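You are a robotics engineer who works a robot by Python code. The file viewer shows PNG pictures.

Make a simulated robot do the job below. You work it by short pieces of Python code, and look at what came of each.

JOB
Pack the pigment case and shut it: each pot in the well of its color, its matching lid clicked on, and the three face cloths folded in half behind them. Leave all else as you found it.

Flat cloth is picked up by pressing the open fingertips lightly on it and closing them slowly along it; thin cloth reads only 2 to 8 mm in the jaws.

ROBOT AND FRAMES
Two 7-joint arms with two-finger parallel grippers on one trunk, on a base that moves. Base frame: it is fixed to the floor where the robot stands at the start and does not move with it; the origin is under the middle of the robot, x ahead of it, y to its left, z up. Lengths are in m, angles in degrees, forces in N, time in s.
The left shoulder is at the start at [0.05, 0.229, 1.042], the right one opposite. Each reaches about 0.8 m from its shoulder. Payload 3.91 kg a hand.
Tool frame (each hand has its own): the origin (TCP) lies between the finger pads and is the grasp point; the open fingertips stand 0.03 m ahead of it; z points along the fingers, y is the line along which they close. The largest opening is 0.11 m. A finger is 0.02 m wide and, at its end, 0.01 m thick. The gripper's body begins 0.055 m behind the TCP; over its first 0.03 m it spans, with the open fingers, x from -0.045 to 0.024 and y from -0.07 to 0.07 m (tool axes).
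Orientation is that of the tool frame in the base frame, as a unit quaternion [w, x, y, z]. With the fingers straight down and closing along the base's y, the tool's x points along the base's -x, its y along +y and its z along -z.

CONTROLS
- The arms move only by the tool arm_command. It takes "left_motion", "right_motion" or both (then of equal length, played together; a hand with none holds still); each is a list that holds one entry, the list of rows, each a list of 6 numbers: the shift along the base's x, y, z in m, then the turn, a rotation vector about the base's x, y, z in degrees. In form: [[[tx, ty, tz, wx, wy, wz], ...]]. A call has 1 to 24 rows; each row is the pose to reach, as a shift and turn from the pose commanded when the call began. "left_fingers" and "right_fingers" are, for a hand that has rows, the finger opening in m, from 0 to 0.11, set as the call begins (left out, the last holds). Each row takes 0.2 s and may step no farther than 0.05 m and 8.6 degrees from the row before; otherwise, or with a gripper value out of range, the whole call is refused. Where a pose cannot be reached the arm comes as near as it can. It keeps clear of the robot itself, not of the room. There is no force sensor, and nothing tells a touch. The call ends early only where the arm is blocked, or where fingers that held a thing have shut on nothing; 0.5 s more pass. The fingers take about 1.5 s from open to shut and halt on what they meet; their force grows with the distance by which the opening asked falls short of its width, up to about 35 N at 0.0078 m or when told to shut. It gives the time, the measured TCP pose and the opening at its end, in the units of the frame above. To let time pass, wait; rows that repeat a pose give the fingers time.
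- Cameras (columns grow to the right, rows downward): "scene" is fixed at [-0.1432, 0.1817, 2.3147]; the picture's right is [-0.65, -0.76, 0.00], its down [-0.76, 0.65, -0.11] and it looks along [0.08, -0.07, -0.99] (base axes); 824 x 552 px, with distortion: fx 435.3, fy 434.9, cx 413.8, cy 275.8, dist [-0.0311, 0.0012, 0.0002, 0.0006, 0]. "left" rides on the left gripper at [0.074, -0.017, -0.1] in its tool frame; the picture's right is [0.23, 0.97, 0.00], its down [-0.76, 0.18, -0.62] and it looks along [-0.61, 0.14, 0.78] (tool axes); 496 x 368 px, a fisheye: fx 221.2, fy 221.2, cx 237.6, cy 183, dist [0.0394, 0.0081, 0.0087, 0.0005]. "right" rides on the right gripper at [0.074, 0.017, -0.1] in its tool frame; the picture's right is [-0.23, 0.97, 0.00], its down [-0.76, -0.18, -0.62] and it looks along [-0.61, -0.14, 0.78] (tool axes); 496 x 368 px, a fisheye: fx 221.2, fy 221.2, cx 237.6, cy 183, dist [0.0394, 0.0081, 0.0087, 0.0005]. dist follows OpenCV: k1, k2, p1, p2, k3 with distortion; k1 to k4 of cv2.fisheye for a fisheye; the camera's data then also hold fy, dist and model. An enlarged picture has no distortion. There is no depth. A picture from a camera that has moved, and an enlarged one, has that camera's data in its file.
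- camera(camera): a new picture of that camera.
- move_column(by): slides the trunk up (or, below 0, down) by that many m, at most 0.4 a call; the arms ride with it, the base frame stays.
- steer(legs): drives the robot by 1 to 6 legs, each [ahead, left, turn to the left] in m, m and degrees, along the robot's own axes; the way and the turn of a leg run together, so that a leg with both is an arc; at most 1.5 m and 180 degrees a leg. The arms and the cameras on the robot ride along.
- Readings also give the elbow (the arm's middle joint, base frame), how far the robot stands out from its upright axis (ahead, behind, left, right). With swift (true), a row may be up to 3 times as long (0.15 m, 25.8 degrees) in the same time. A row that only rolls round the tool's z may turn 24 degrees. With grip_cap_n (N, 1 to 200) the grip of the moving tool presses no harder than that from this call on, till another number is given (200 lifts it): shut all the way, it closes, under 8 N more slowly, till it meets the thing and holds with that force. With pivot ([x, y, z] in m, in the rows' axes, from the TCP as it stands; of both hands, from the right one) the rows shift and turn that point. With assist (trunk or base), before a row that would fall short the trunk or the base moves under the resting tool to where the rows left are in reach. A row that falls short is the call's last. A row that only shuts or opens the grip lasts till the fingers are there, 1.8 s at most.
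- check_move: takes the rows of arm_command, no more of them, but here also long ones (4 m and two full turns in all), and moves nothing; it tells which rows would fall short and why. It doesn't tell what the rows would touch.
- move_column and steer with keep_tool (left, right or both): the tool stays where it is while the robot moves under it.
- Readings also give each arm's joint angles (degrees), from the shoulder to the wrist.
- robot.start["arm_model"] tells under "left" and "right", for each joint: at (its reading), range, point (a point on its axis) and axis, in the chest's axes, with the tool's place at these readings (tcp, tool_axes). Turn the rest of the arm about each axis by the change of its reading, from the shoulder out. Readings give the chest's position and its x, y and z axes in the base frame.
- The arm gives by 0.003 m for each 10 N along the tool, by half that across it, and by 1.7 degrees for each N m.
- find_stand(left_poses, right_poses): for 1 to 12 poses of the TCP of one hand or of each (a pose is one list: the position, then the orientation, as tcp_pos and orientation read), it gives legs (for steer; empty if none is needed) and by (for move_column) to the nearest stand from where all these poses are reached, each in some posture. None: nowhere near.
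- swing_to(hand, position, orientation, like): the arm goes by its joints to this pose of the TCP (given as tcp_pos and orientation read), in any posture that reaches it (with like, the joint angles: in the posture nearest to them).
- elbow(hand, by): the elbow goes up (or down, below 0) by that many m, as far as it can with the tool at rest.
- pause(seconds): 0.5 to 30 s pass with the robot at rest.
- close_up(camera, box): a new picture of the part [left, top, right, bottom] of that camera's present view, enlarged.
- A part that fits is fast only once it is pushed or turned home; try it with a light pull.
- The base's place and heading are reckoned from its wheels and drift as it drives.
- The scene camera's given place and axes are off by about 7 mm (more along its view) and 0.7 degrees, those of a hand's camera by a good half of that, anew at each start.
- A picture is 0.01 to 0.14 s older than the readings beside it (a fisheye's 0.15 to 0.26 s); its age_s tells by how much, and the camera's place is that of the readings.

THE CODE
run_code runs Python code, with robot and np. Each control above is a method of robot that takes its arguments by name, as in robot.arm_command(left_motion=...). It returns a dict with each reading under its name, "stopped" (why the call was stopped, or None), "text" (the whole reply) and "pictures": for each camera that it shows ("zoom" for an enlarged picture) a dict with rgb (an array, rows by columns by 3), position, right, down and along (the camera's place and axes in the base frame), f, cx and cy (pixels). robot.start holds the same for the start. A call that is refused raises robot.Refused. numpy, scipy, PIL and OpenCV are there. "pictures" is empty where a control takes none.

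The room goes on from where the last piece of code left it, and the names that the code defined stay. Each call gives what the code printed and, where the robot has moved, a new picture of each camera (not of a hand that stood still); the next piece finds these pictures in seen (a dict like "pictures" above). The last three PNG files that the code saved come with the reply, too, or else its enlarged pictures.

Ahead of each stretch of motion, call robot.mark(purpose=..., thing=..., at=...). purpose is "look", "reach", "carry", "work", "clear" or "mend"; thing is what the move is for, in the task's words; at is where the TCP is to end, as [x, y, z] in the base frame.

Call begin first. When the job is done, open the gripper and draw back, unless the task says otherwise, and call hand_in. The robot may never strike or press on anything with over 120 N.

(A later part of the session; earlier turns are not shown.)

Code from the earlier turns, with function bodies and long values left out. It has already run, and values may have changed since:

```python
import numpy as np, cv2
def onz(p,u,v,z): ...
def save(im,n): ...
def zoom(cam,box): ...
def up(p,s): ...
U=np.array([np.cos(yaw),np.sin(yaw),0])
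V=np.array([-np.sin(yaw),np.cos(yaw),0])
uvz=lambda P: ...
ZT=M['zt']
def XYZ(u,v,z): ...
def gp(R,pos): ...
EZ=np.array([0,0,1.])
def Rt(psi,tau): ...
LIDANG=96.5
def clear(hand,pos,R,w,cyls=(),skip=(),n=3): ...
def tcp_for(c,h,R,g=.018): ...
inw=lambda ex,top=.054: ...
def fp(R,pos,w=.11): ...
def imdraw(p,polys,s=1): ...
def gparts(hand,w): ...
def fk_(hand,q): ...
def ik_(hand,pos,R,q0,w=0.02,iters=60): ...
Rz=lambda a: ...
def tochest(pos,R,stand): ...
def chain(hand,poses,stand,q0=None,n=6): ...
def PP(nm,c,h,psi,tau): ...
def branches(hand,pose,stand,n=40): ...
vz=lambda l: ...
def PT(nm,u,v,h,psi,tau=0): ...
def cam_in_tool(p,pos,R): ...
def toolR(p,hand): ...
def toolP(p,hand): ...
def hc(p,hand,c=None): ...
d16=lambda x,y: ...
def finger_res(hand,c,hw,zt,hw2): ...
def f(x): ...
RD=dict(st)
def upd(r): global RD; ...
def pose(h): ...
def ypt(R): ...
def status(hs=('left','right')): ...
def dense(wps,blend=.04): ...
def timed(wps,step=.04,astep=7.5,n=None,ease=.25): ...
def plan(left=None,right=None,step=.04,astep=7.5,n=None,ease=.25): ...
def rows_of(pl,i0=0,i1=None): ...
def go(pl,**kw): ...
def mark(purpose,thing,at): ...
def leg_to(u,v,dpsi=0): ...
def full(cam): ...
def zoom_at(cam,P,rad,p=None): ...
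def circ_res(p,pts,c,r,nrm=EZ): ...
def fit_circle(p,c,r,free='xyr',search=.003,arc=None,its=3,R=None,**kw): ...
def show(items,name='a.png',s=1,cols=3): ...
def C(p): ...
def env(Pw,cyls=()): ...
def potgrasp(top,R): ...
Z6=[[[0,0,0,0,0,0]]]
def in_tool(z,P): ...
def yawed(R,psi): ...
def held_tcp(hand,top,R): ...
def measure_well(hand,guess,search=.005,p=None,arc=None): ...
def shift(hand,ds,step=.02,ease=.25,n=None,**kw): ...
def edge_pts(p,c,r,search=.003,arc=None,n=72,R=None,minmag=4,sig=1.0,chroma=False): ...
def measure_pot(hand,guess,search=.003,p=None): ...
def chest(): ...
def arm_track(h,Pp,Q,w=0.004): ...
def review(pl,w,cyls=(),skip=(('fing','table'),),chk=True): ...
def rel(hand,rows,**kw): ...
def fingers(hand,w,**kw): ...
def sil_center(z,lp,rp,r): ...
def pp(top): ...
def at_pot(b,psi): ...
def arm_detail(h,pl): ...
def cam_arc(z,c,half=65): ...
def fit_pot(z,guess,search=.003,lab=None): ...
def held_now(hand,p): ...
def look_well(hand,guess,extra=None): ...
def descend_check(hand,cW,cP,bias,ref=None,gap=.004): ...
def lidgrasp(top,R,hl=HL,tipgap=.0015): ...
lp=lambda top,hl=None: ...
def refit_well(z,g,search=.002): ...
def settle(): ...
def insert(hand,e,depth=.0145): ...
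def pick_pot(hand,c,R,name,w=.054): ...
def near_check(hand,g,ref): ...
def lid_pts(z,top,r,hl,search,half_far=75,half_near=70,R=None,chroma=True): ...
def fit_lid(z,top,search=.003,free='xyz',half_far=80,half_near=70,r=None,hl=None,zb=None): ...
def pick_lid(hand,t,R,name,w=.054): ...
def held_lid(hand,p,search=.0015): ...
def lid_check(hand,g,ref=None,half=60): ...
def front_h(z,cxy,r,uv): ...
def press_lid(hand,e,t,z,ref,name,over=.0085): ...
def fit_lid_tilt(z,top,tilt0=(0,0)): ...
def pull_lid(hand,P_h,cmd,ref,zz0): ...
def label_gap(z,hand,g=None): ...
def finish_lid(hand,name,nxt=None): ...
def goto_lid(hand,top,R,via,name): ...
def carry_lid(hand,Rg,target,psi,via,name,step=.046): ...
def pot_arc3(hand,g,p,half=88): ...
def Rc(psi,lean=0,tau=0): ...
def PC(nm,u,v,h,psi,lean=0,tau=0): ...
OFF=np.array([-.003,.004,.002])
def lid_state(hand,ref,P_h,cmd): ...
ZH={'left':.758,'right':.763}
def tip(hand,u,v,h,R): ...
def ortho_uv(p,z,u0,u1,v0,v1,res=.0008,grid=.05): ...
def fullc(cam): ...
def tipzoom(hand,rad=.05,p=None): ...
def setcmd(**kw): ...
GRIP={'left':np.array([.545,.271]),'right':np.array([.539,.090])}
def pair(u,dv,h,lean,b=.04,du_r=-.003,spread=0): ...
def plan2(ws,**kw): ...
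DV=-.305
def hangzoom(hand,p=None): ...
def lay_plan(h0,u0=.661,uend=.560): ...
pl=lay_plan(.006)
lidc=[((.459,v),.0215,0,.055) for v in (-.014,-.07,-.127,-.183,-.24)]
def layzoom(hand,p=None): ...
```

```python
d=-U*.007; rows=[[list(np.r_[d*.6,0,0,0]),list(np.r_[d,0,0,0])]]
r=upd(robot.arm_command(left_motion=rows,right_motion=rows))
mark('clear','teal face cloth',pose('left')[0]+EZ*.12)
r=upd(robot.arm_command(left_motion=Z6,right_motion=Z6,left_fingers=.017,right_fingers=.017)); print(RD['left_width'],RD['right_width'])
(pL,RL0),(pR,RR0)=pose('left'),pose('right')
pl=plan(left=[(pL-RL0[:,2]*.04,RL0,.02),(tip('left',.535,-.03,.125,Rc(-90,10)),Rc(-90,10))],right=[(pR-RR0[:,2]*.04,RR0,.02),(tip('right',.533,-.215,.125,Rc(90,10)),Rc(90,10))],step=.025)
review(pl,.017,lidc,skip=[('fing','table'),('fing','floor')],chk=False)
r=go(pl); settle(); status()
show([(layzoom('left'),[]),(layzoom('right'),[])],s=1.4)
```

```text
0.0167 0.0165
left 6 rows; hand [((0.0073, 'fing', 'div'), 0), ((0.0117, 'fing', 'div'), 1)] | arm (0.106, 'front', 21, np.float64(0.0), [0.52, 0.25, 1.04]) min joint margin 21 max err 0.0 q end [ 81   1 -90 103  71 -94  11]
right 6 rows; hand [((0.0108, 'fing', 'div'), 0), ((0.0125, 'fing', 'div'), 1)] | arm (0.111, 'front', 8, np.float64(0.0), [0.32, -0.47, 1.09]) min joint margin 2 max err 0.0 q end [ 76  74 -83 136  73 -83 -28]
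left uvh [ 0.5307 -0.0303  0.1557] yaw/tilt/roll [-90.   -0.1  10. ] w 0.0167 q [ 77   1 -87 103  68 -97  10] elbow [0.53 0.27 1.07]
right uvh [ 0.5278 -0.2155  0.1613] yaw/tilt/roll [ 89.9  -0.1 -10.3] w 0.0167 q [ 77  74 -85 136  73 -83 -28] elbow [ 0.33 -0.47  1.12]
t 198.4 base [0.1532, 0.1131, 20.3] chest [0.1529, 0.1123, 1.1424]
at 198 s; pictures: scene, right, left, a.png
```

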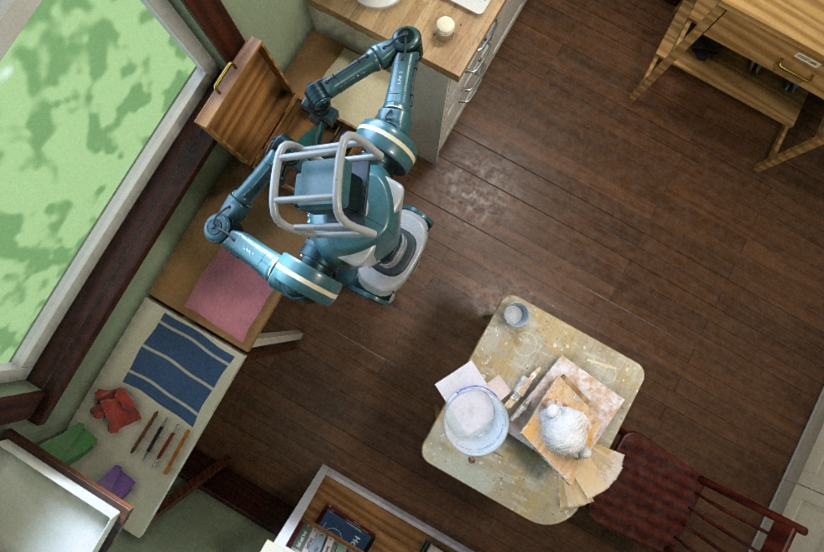

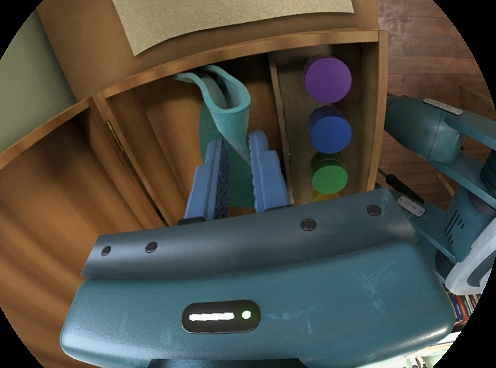

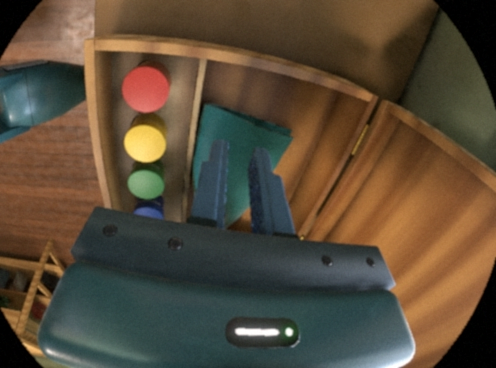

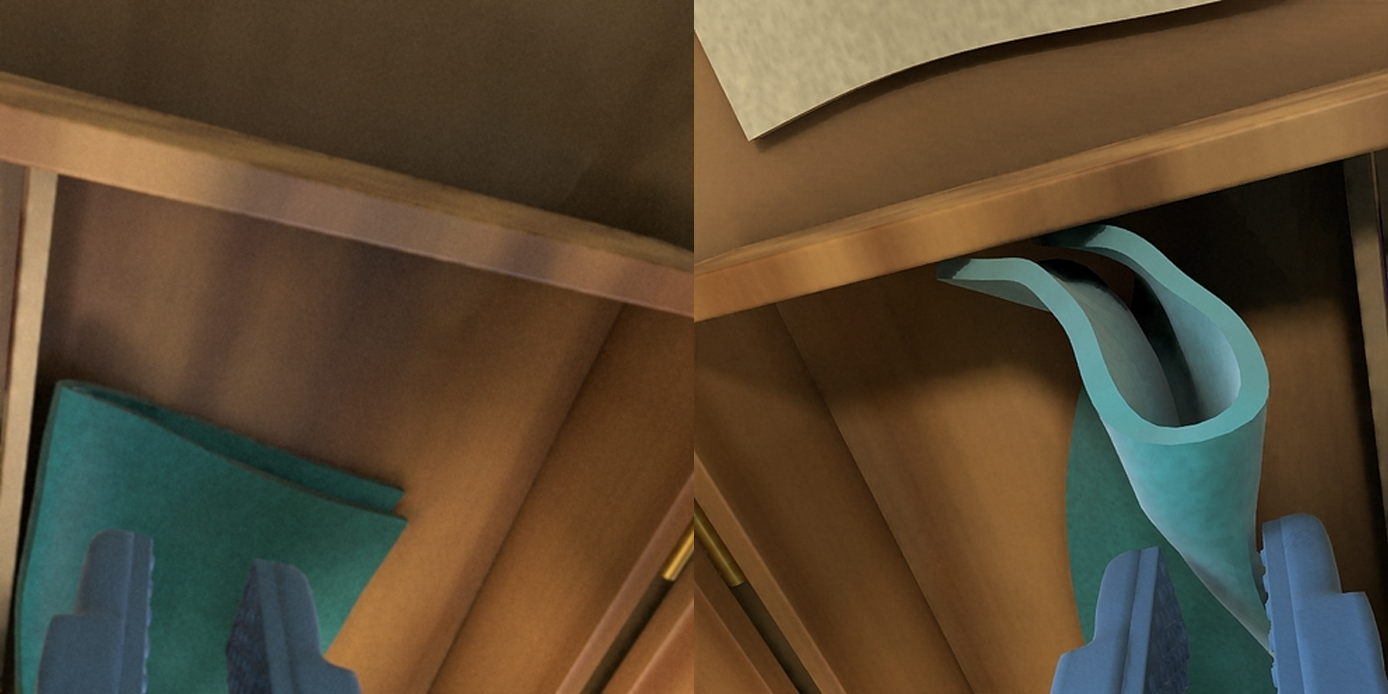

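```python
z1_=zoom('right',[205,125,295,215]); z1_['cam']='right'
ps=fullc('scene'); zs1=zoom_at('scene',XYZ(.56,-.17,.758+.07),.1,ps)
save(np.hstack([cv2.resize(z1_['rgb'],(824,824),interpolation=cv2.INTER_CUBIC),cv2.resize(zs1['rgb'][:,130:679],(824,824),interpolation=cv2.INTER_CUBIC)]),'a.png')
```

```text
at 198 s; pictures: a.png
```

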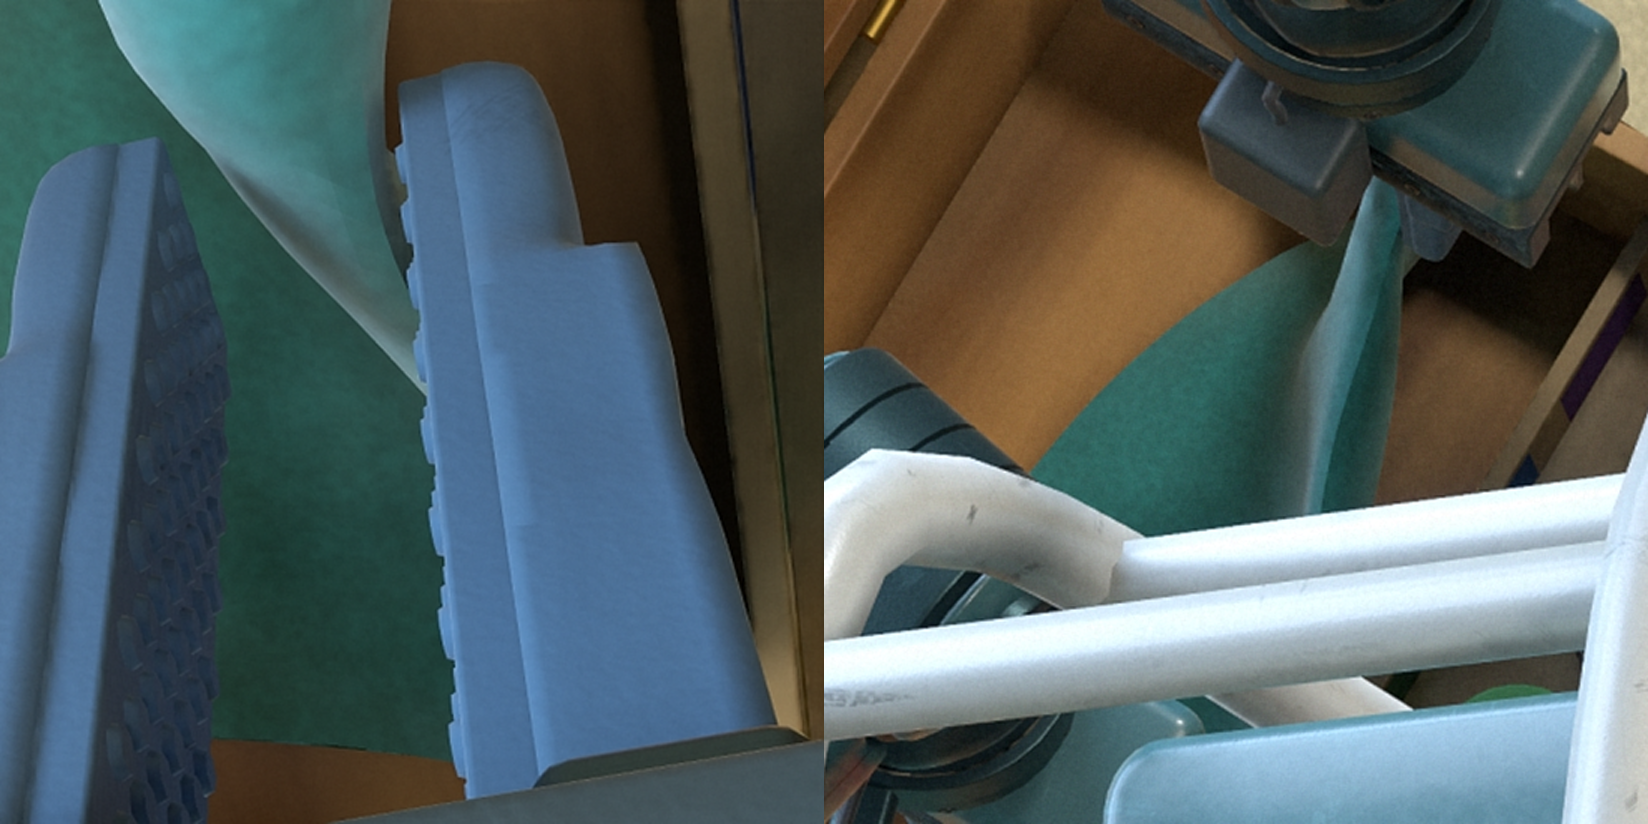

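```python
z=layzoom('left')
for uv in ((62,382),(405,490),(407,518)): print(uvz(onz(C(z),uv[0]/1.4,uv[1]/1.4,ZH['left']+.012)))
T=lambda u,v,h,lean:(tip('right',u,v,h,Rc(90,lean)),Rc(90,lean),.02)
pl=plan(right=[T(.572,-.219,.095,16),T(.580,-.222,.052,24),T(.555,-.223,.025,28)],step=.016,astep=4)
review(pl,.017,lidc,skip=[('fing','table'),('fing','floor')],chk=False)
mark('mend','teal face cloth',pl['right'][1][-1])
r=go(pl); settle(); status(('right',))
show([(layzoom('left'),[]),(layzoom('right'),[])],s=1.4)
```

```text
[ 0.5198 -0.0382  0.77  ]
[ 0.6341 -0.0544  0.77  ]
[ 0.639 -0.064  0.77 ]
right 11 rows; hand [((0.0113, 'fing', 'div'), 10), ((0.0139, 'fing', 'div'), 9)] | arm (0.106, 'front', 10, np.float64(0.0), [0.31, -0.47, 1.08]) min joint margin 9 max err 0.0 q end [ 55  75 -91 134  29 -62 -14]
right uvh [ 0.5418 -0.2219  0.0609] yaw/tilt/roll [ 90.    0.3 -28.6] w 0.0158 q [ 60  75 -97 134  29 -61 -13] elbow [ 0.32 -0.47  1.09]
t 201.5 base [0.1532, 0.1131, 20.3] chest [0.1526, 0.1125, 1.1425]
at 201 s; pictures: scene, right, a.png
```

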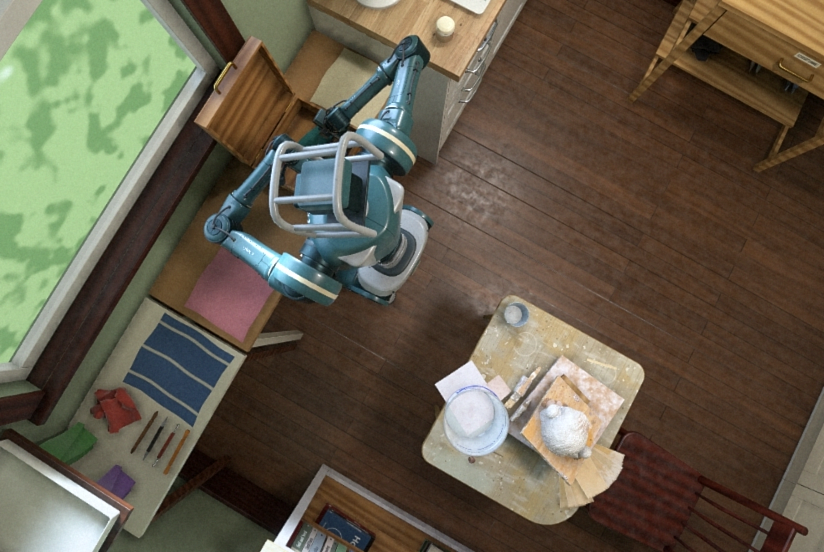

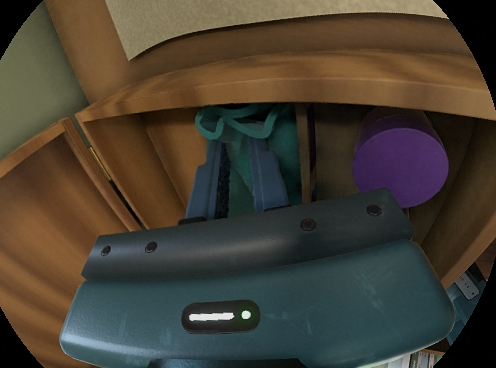

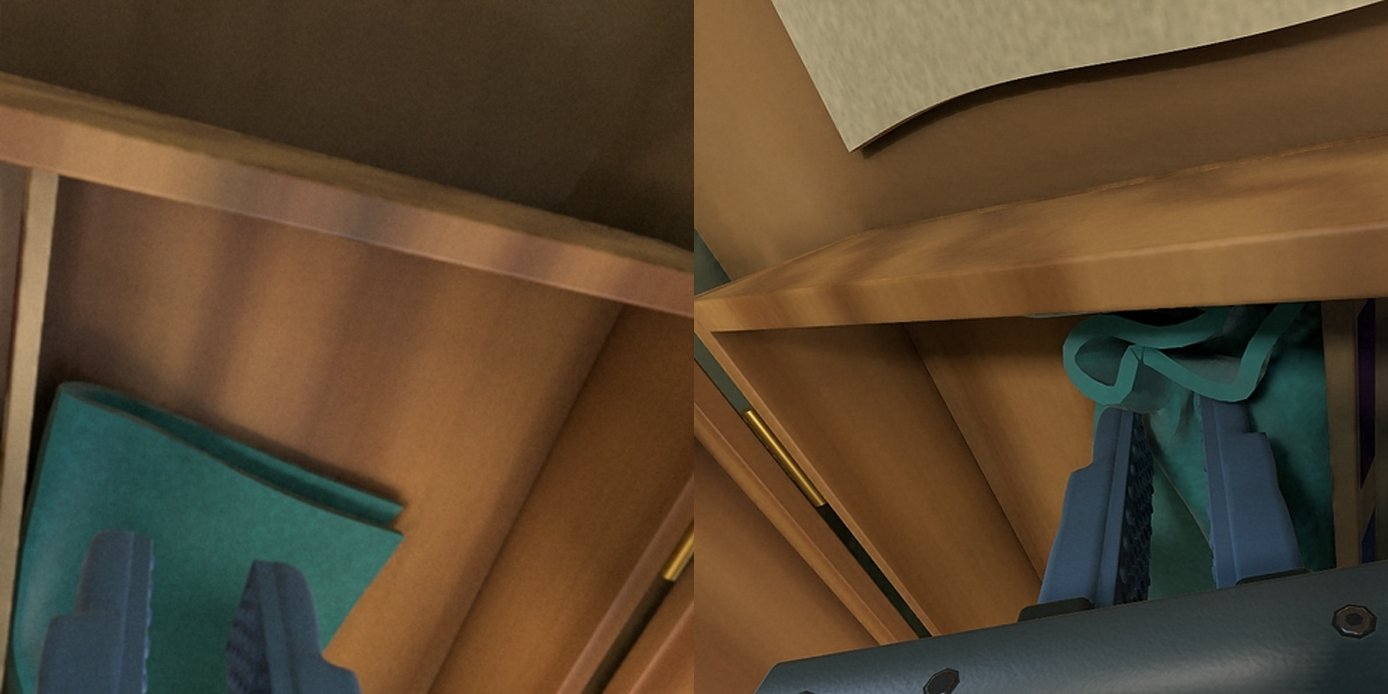

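```python
import inspect
status()
pl_=fullc('left'); pr_=fullc('right'); ps_=fullc('scene')
save(np.hstack([up(pl_,2)['rgb'],up(pr_,2)['rgb']]),'a.png')
z1=layzoom('left',pl_); z2=layzoom('right',pr_); z3=tipzoom('right',.05,pr_)
print(z1['rgb'].shape,z2['rgb'].shape,z3['rgb'].shape)
z4=zoom_at('left',XYZ(.57,-.13,ZT+.02),.15,pl_)
save(np.hstack([cv2.resize(z['rgb'],(700,700)) for z in (z4,z2)]),'b.png')
zs=zoom_at('scene',XYZ(.57,-.13,ZT+.02),.2,ps_)
save(np.hstack([cv2.resize(z['rgb'],(700,700)) for z in (zs,z3)]),'c.png')
```

```text
left uvh [ 0.5304 -0.0301  0.1557] yaw/tilt/roll [-90.   -0.1  10. ] w 0.0167 q [ 77   1 -87 103  68 -97  10] elbow [0.53 0.27 1.07]
right uvh [ 0.5418 -0.2219  0.0609] yaw/tilt/roll [ 90.    0.3 -28.6] w 0.0158 q [ 60  75 -97 134  29 -61 -13] elbow [ 0.32 -0.47  1.09]
t 201.5 base [0.1532, 0.1131, 20.3] chest [0.1526, 0.1125, 1.1425]
(496, 496, 3) (496, 496, 3) (496, 496, 3)
at 201 s; pictures: a.png, b.png, c.png
```

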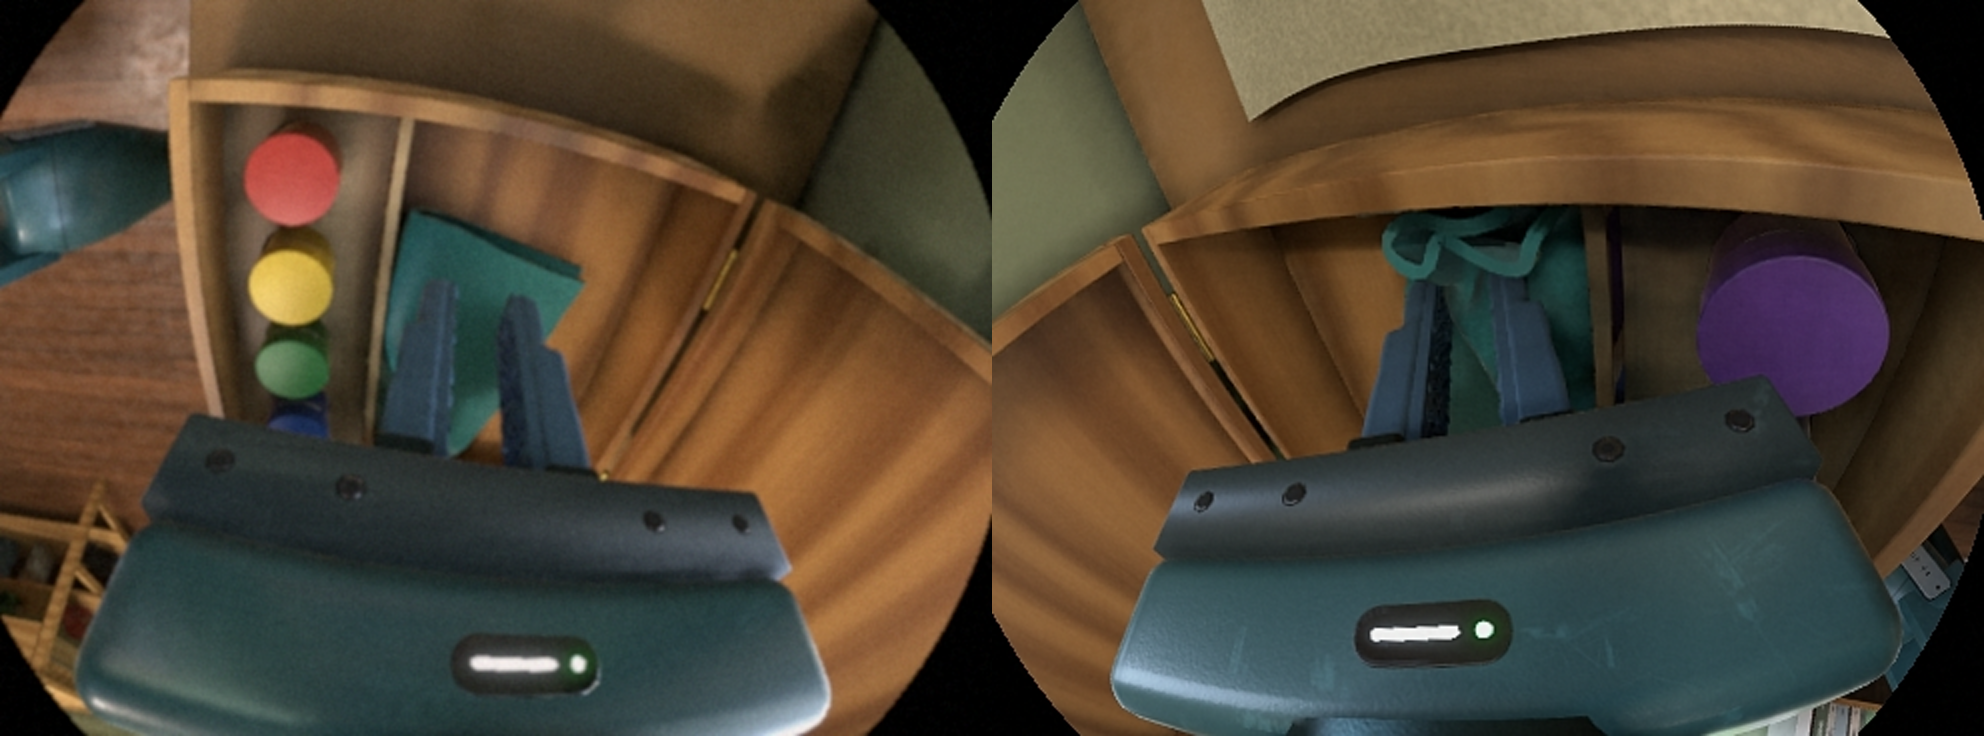

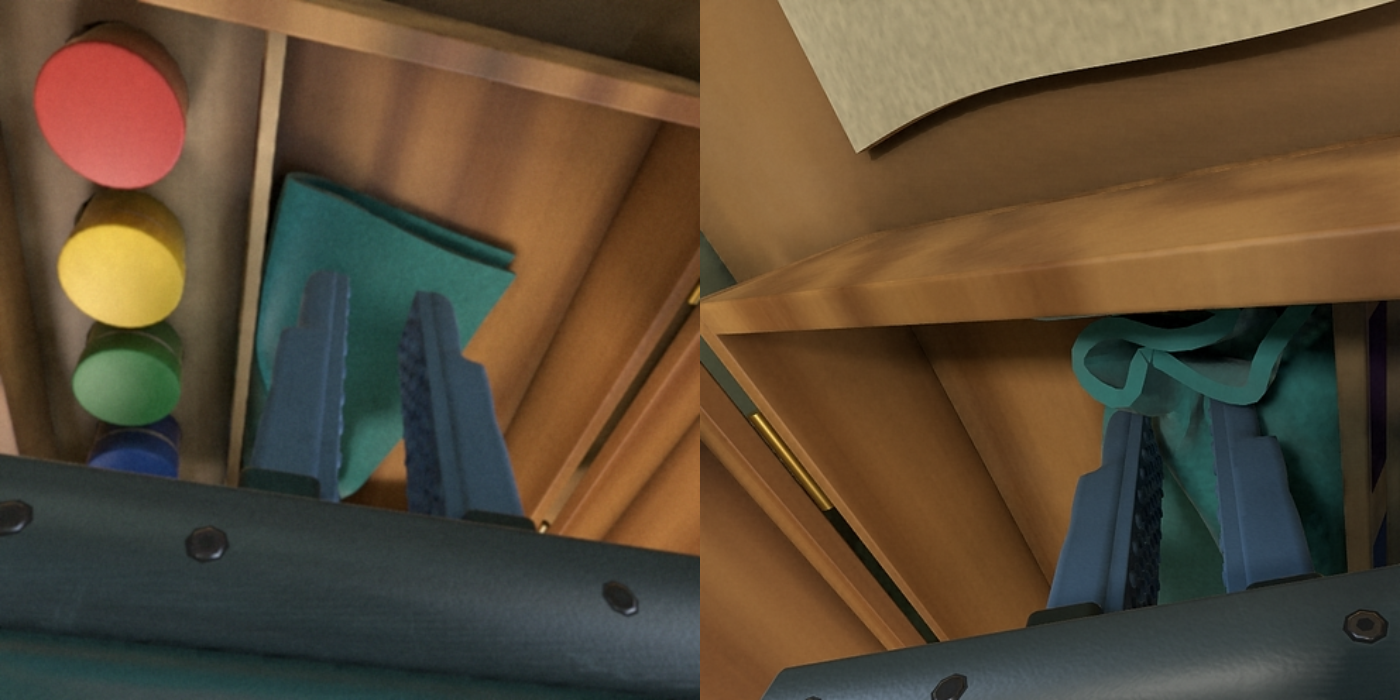

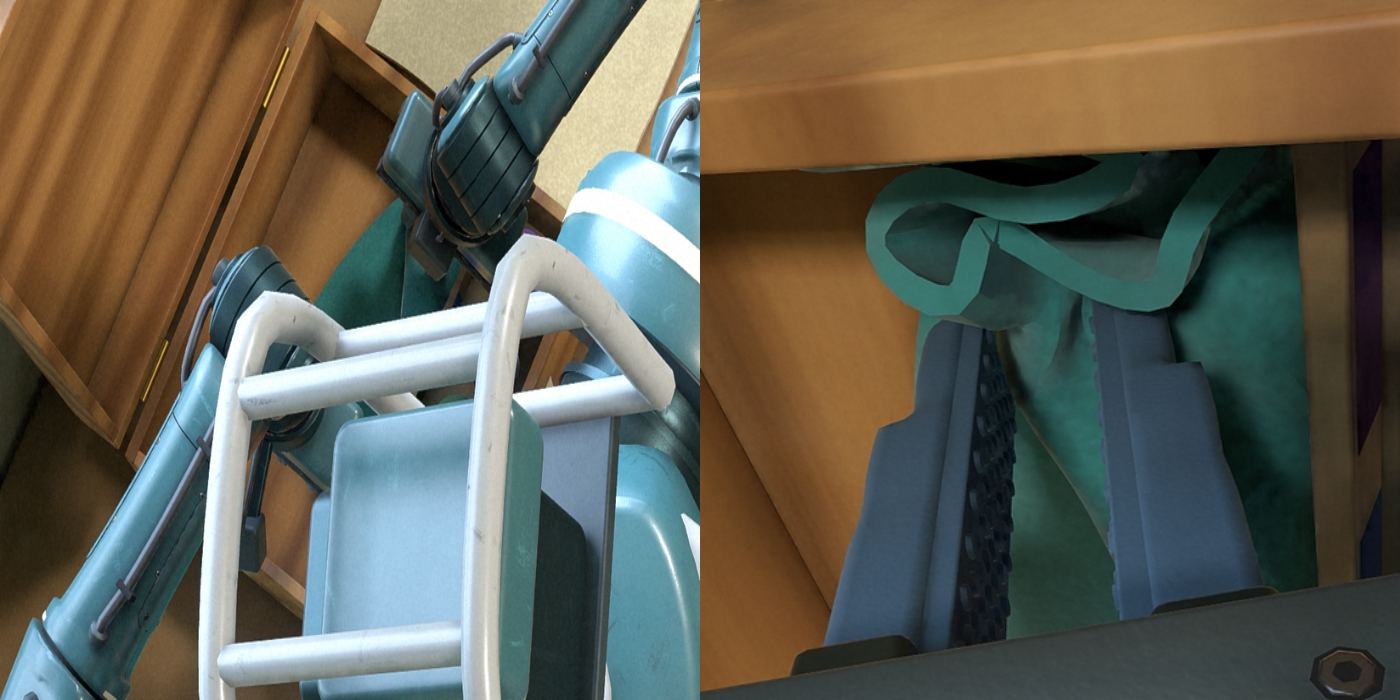

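```python
im,us,vs=ortho_uv(pl_,ZH['left']+.014,.48,.70,-.16,.05,res=.0003,grid=.01)
save(im,'a.png')
print(GRIP,DV,OFF,LIDANG)
```

```text
{'left': array([0.545, 0.271]), 'right': array([0.539, 0.09 ])} -0.305 [-0.003  0.004  0.002] 96.5
at 201 s; pictures: a.png
```

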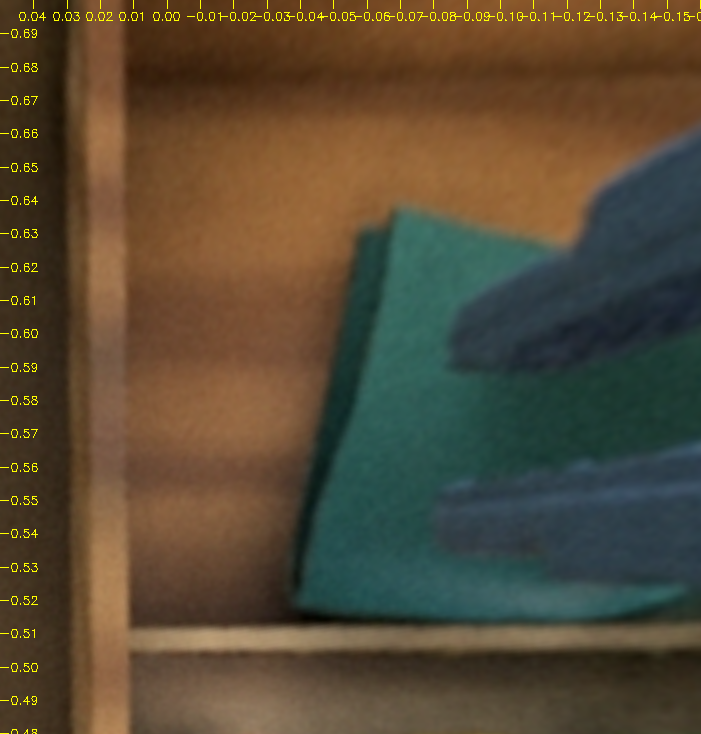

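```python
RL=Rt(0,6)
pinL=np.array([.528,-.065])
pl=plan(left=[(tip('left',.533,-.052,.085,Rt(-10,6)),Rt(-10,6),.02),(tip('left',pinL[0]+.002,pinL[1],.045,RL),RL)],step=.03,astep=8)
review(pl,.036)
Pf=tip('left',*pinL,.009,RL); print(clear('left',Pf,RL,.036,n=5))
```

```text
left 16 rows; hand [((0.0099, 'fing', 'div'), 15), ((0.0123, 'fing', 'div'), 14)] | arm (0.157, 'lid', 18, np.float64(0.0), [0.52, 0.23, 1.05]) min joint margin 18 max err 0.0 q end [ 73  -5 -96  90  67 -86  98]
every row is in reach
[(-0.0015, 'fing', 'floor'), (0.0023, 'fing', 'div'), (0.0075, 'fing', 'table'), (0.0095, 'fing', 'plate'), (0.0373, 'body', 'lside')]
at 201 s; pictures: scene
```

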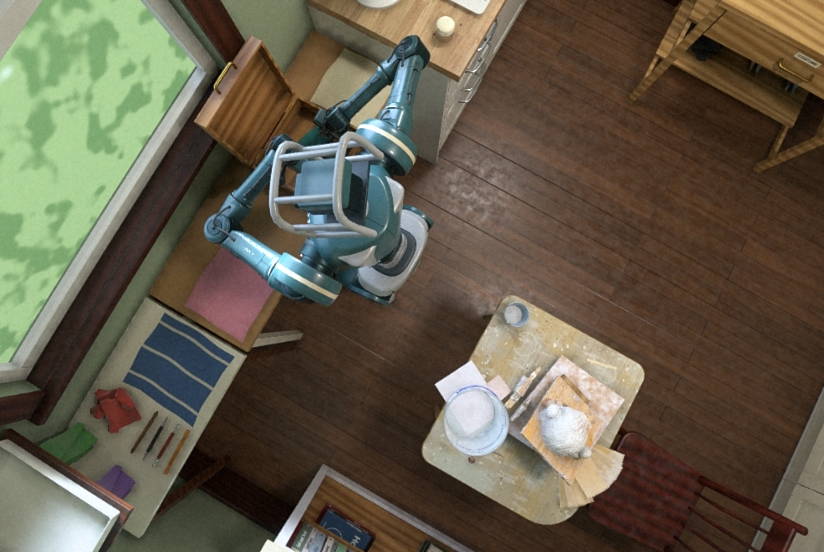

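```python
mark('mend','teal face cloth',pl['left'][1][-1])
go(pl,left_fingers=.036); settle(); status()
pl_=fullc('left')
z=zoom_at('left',XYZ(.54,-.065,ZH['left']+.02),.05,pl_)
z2=zoom_at('left',XYZ(.55,-.2,ZH['left']+.03),.06,pl_)
save(up(pl_,2)['rgb'],'a.png'); save(np.hstack([cv2.resize(q['rgb'],(800,800)) for q in (z,z2)]),'b.png')
```

```text
left uvh [ 0.5262 -0.0651  0.077 ] yaw/tilt/roll [0.2 6.  0.3] w 0.0356 q [ 59  -6 -83  90  53 -99  90] elbow [0.5  0.23 0.99]
right uvh [ 0.5417 -0.222   0.0609] yaw/tilt/roll [ 90.    0.3 -28.6] w 0.0158 q [ 60  75 -97 134  29 -61 -13] elbow [ 0.32 -0.47  1.09]
t 205.4 base [0.1532, 0.1131, 20.3] chest [0.1526, 0.1125, 1.1426]
at 205 s; pictures: scene, left, a.png, b.png
```

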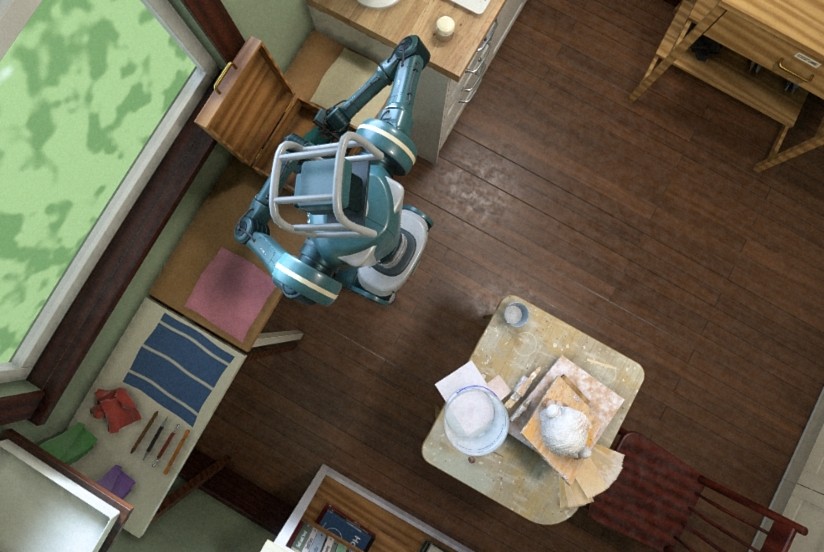

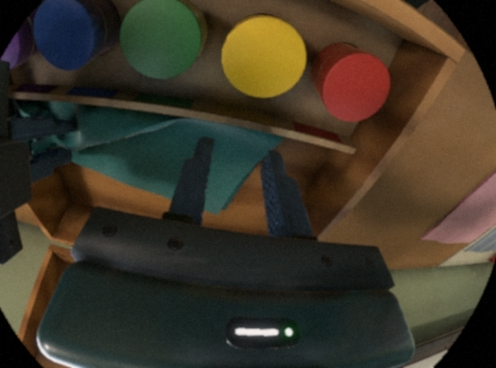

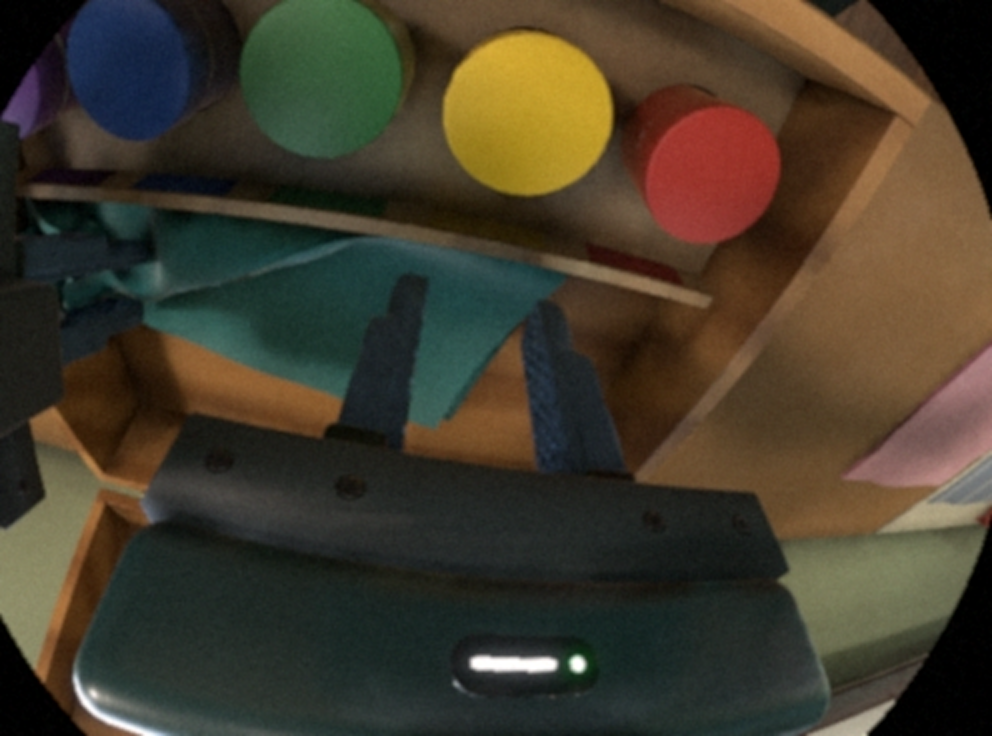

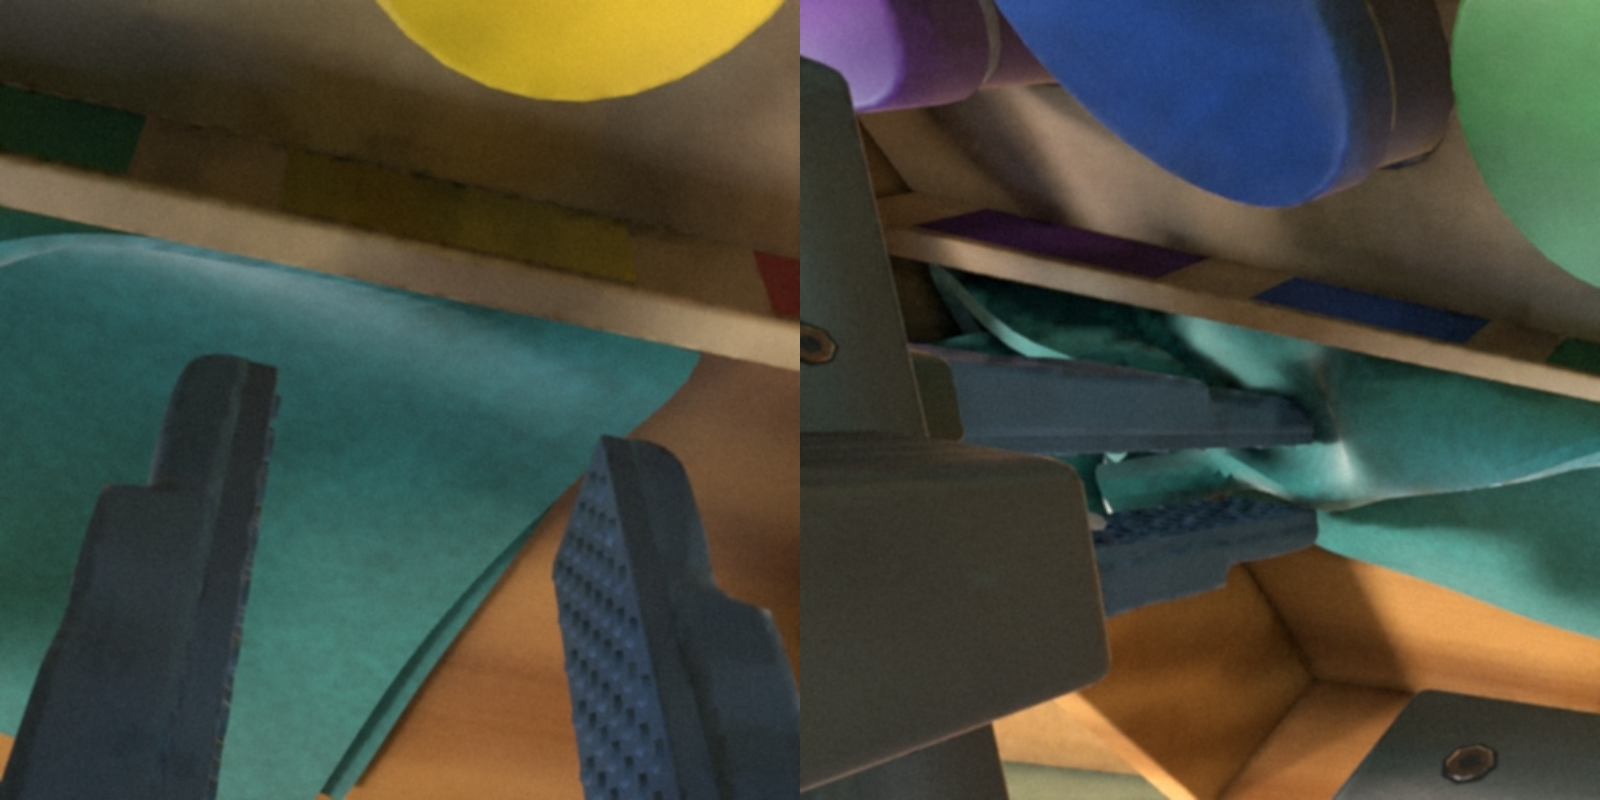

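```python
pr_=fullc('right')
T=toolP(pr_,'right')+toolR(pr_,'right')[:,2]*.025
z=zoom_at('left',T,.035,pl_); z2=tipzoom('right',.03,pr_)
def enh(im,g=.6): return (255*(im/255.)**g).astype(np.uint8)
save(np.hstack([cv2.resize(enh(q['rgb']),(900,900),interpolation=cv2.INTER_CUBIC) for q in (z,z2)]),'b.png')
im,us,vs=ortho_uv(pl_,ZH['left']+.016,.48,.70,-.28,.03,res=.0003,grid=.02)
save(enh(im),'a.png')
```

```text
at 205 s; pictures: b.png, a.png
```

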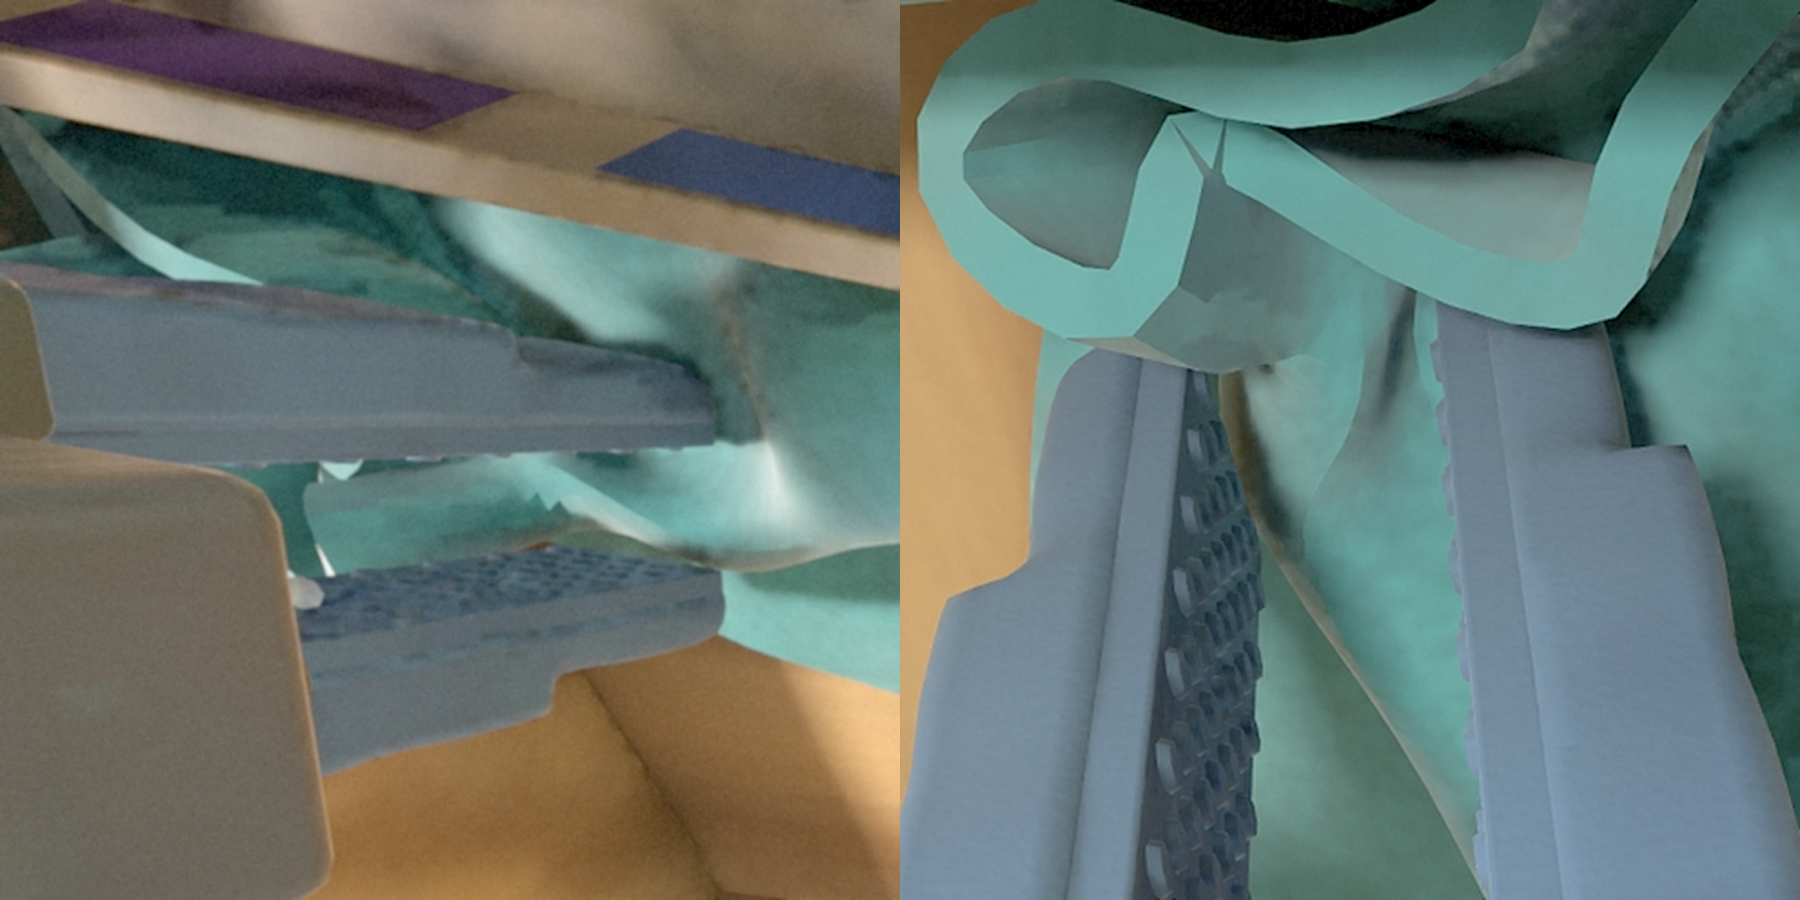

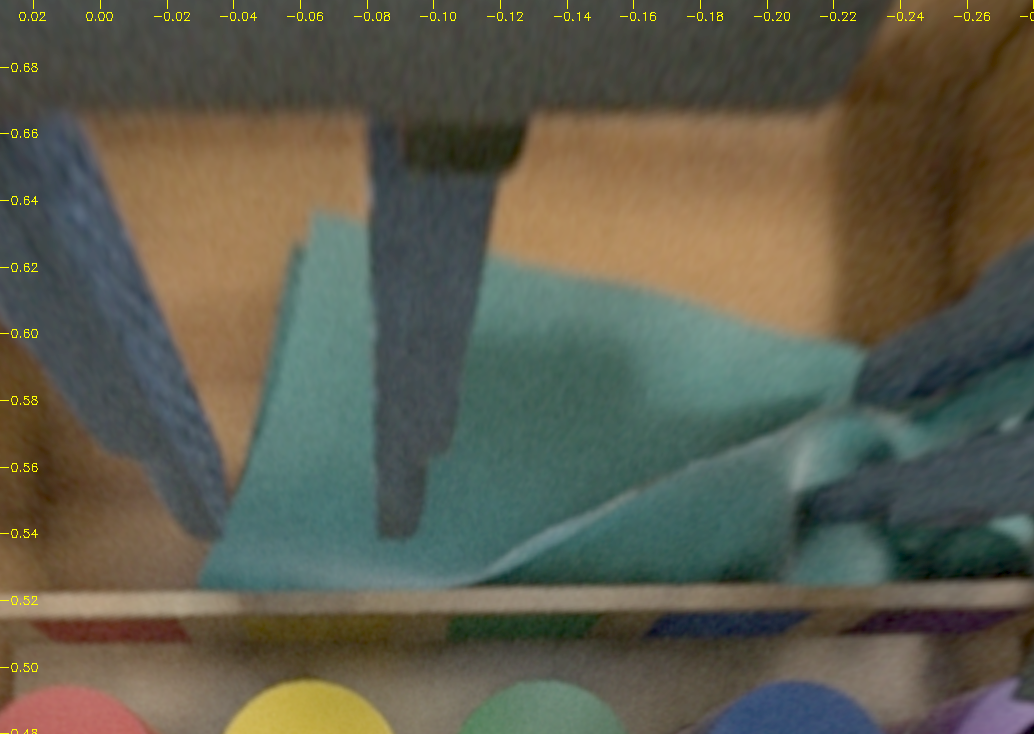

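```python
PL=tip('left',.529,-.064,.0098,RL)
mark('mend','teal face cloth',PL)
go(plan(left=[(PL,RL)],step=.012))
print(uvz(pose('left')[0])-uvz(PL))
r=fingers('left',0,grip_cap_n=7.5); print(r['left_width'],r['t'])
settle(); status(['left'])
pl_=fullc('left'); z=tipzoom('left',.05,pl_)
save(np.hstack([cv2.resize(enh(up(pl_,2)['rgb'],.75),(992,736)),cv2.resize(enh(z['rgb'],.75),(736,736))]),'a.png')
```

```text
[0.0005 0.     0.0034]
0.0172 208.6
left uvh [ 0.5262 -0.0653  0.0444] yaw/tilt/roll [-0.2  6.2 -0.5] w 0.0169 q [ 56  -5 -85  88  50 -95  89] elbow [0.49 0.24 0.97]
t 209.1 base [0.1532, 0.1131, 20.3] chest [0.1523, 0.1124, 1.1426]
at 209 s; pictures: scene, left, a.png
```

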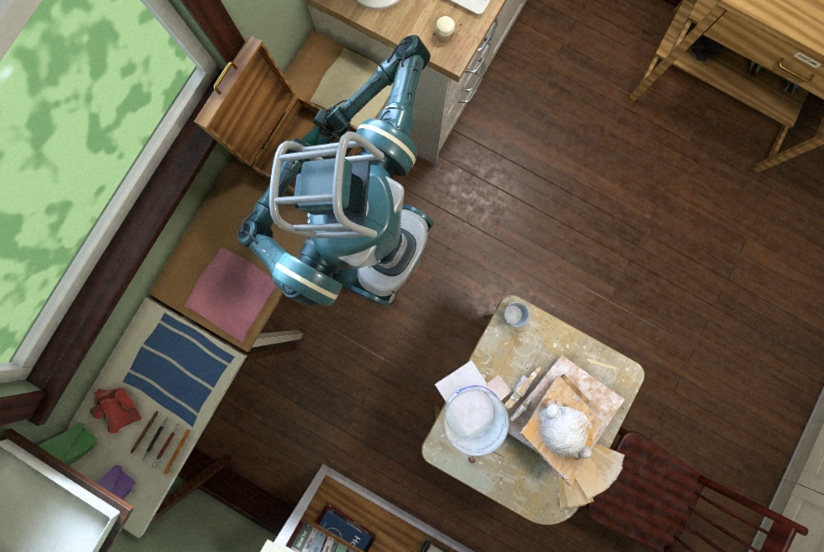

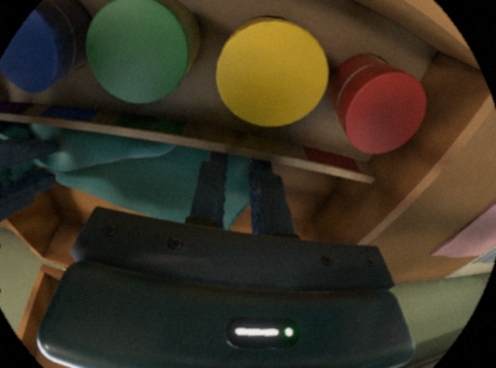

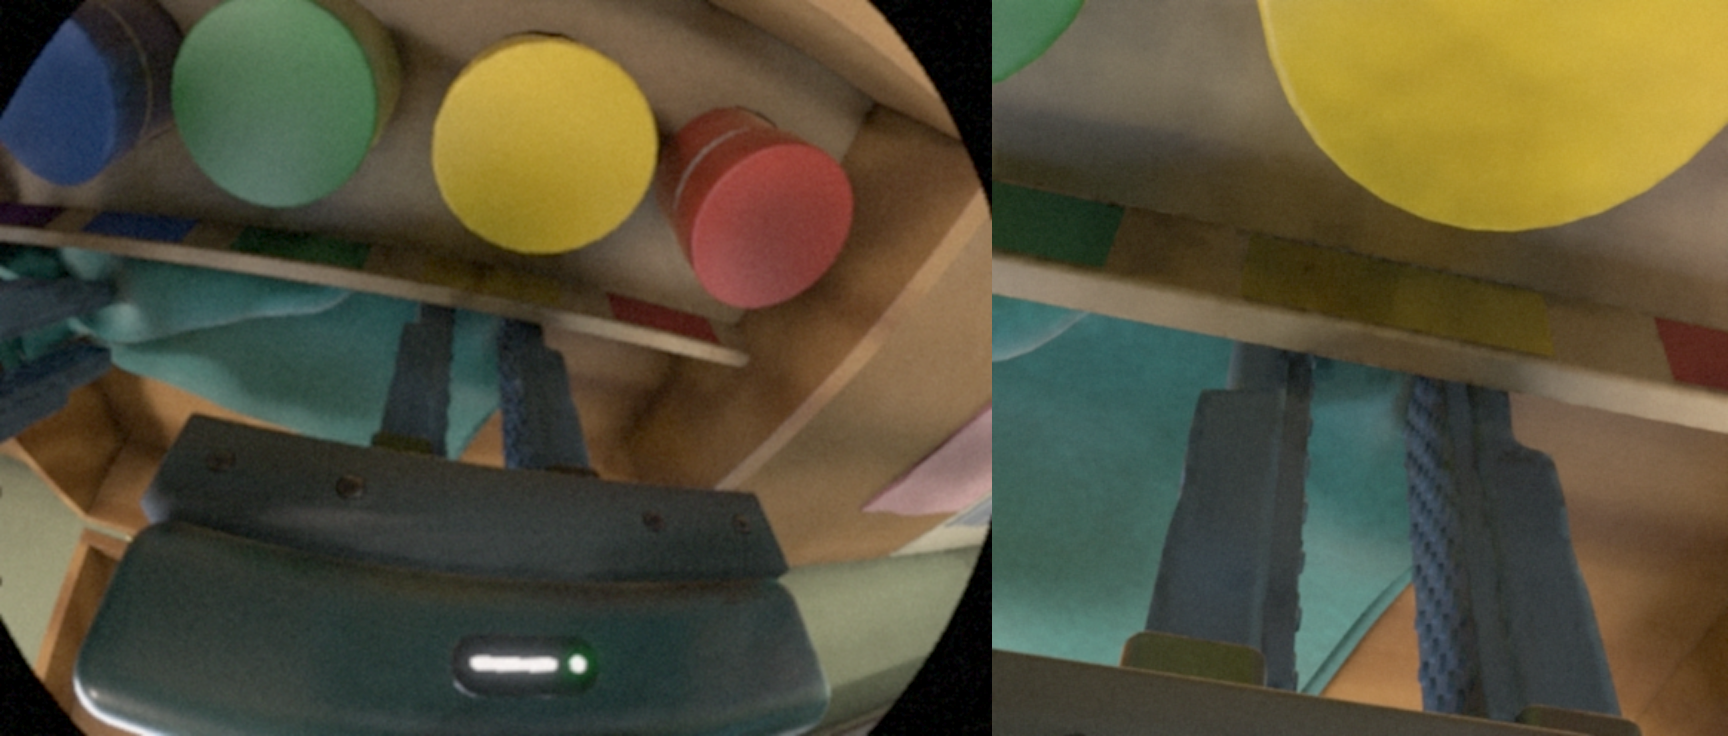

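```python
im,us,vs=ortho_uv(pl_,ZH['left']+.014,.48,.70,-.28,.03,res=.0003,grid=.02)
z=zoom_at('left',XYZ(.545,-.065,ZH['left']+.018),.022,pl_)
save(np.hstack([enh(im),cv2.resize(enh(z['rgb']),(im.shape[0],im.shape[0]))]),'a.png')
```

```text
at 209 s; pictures: a.png
```

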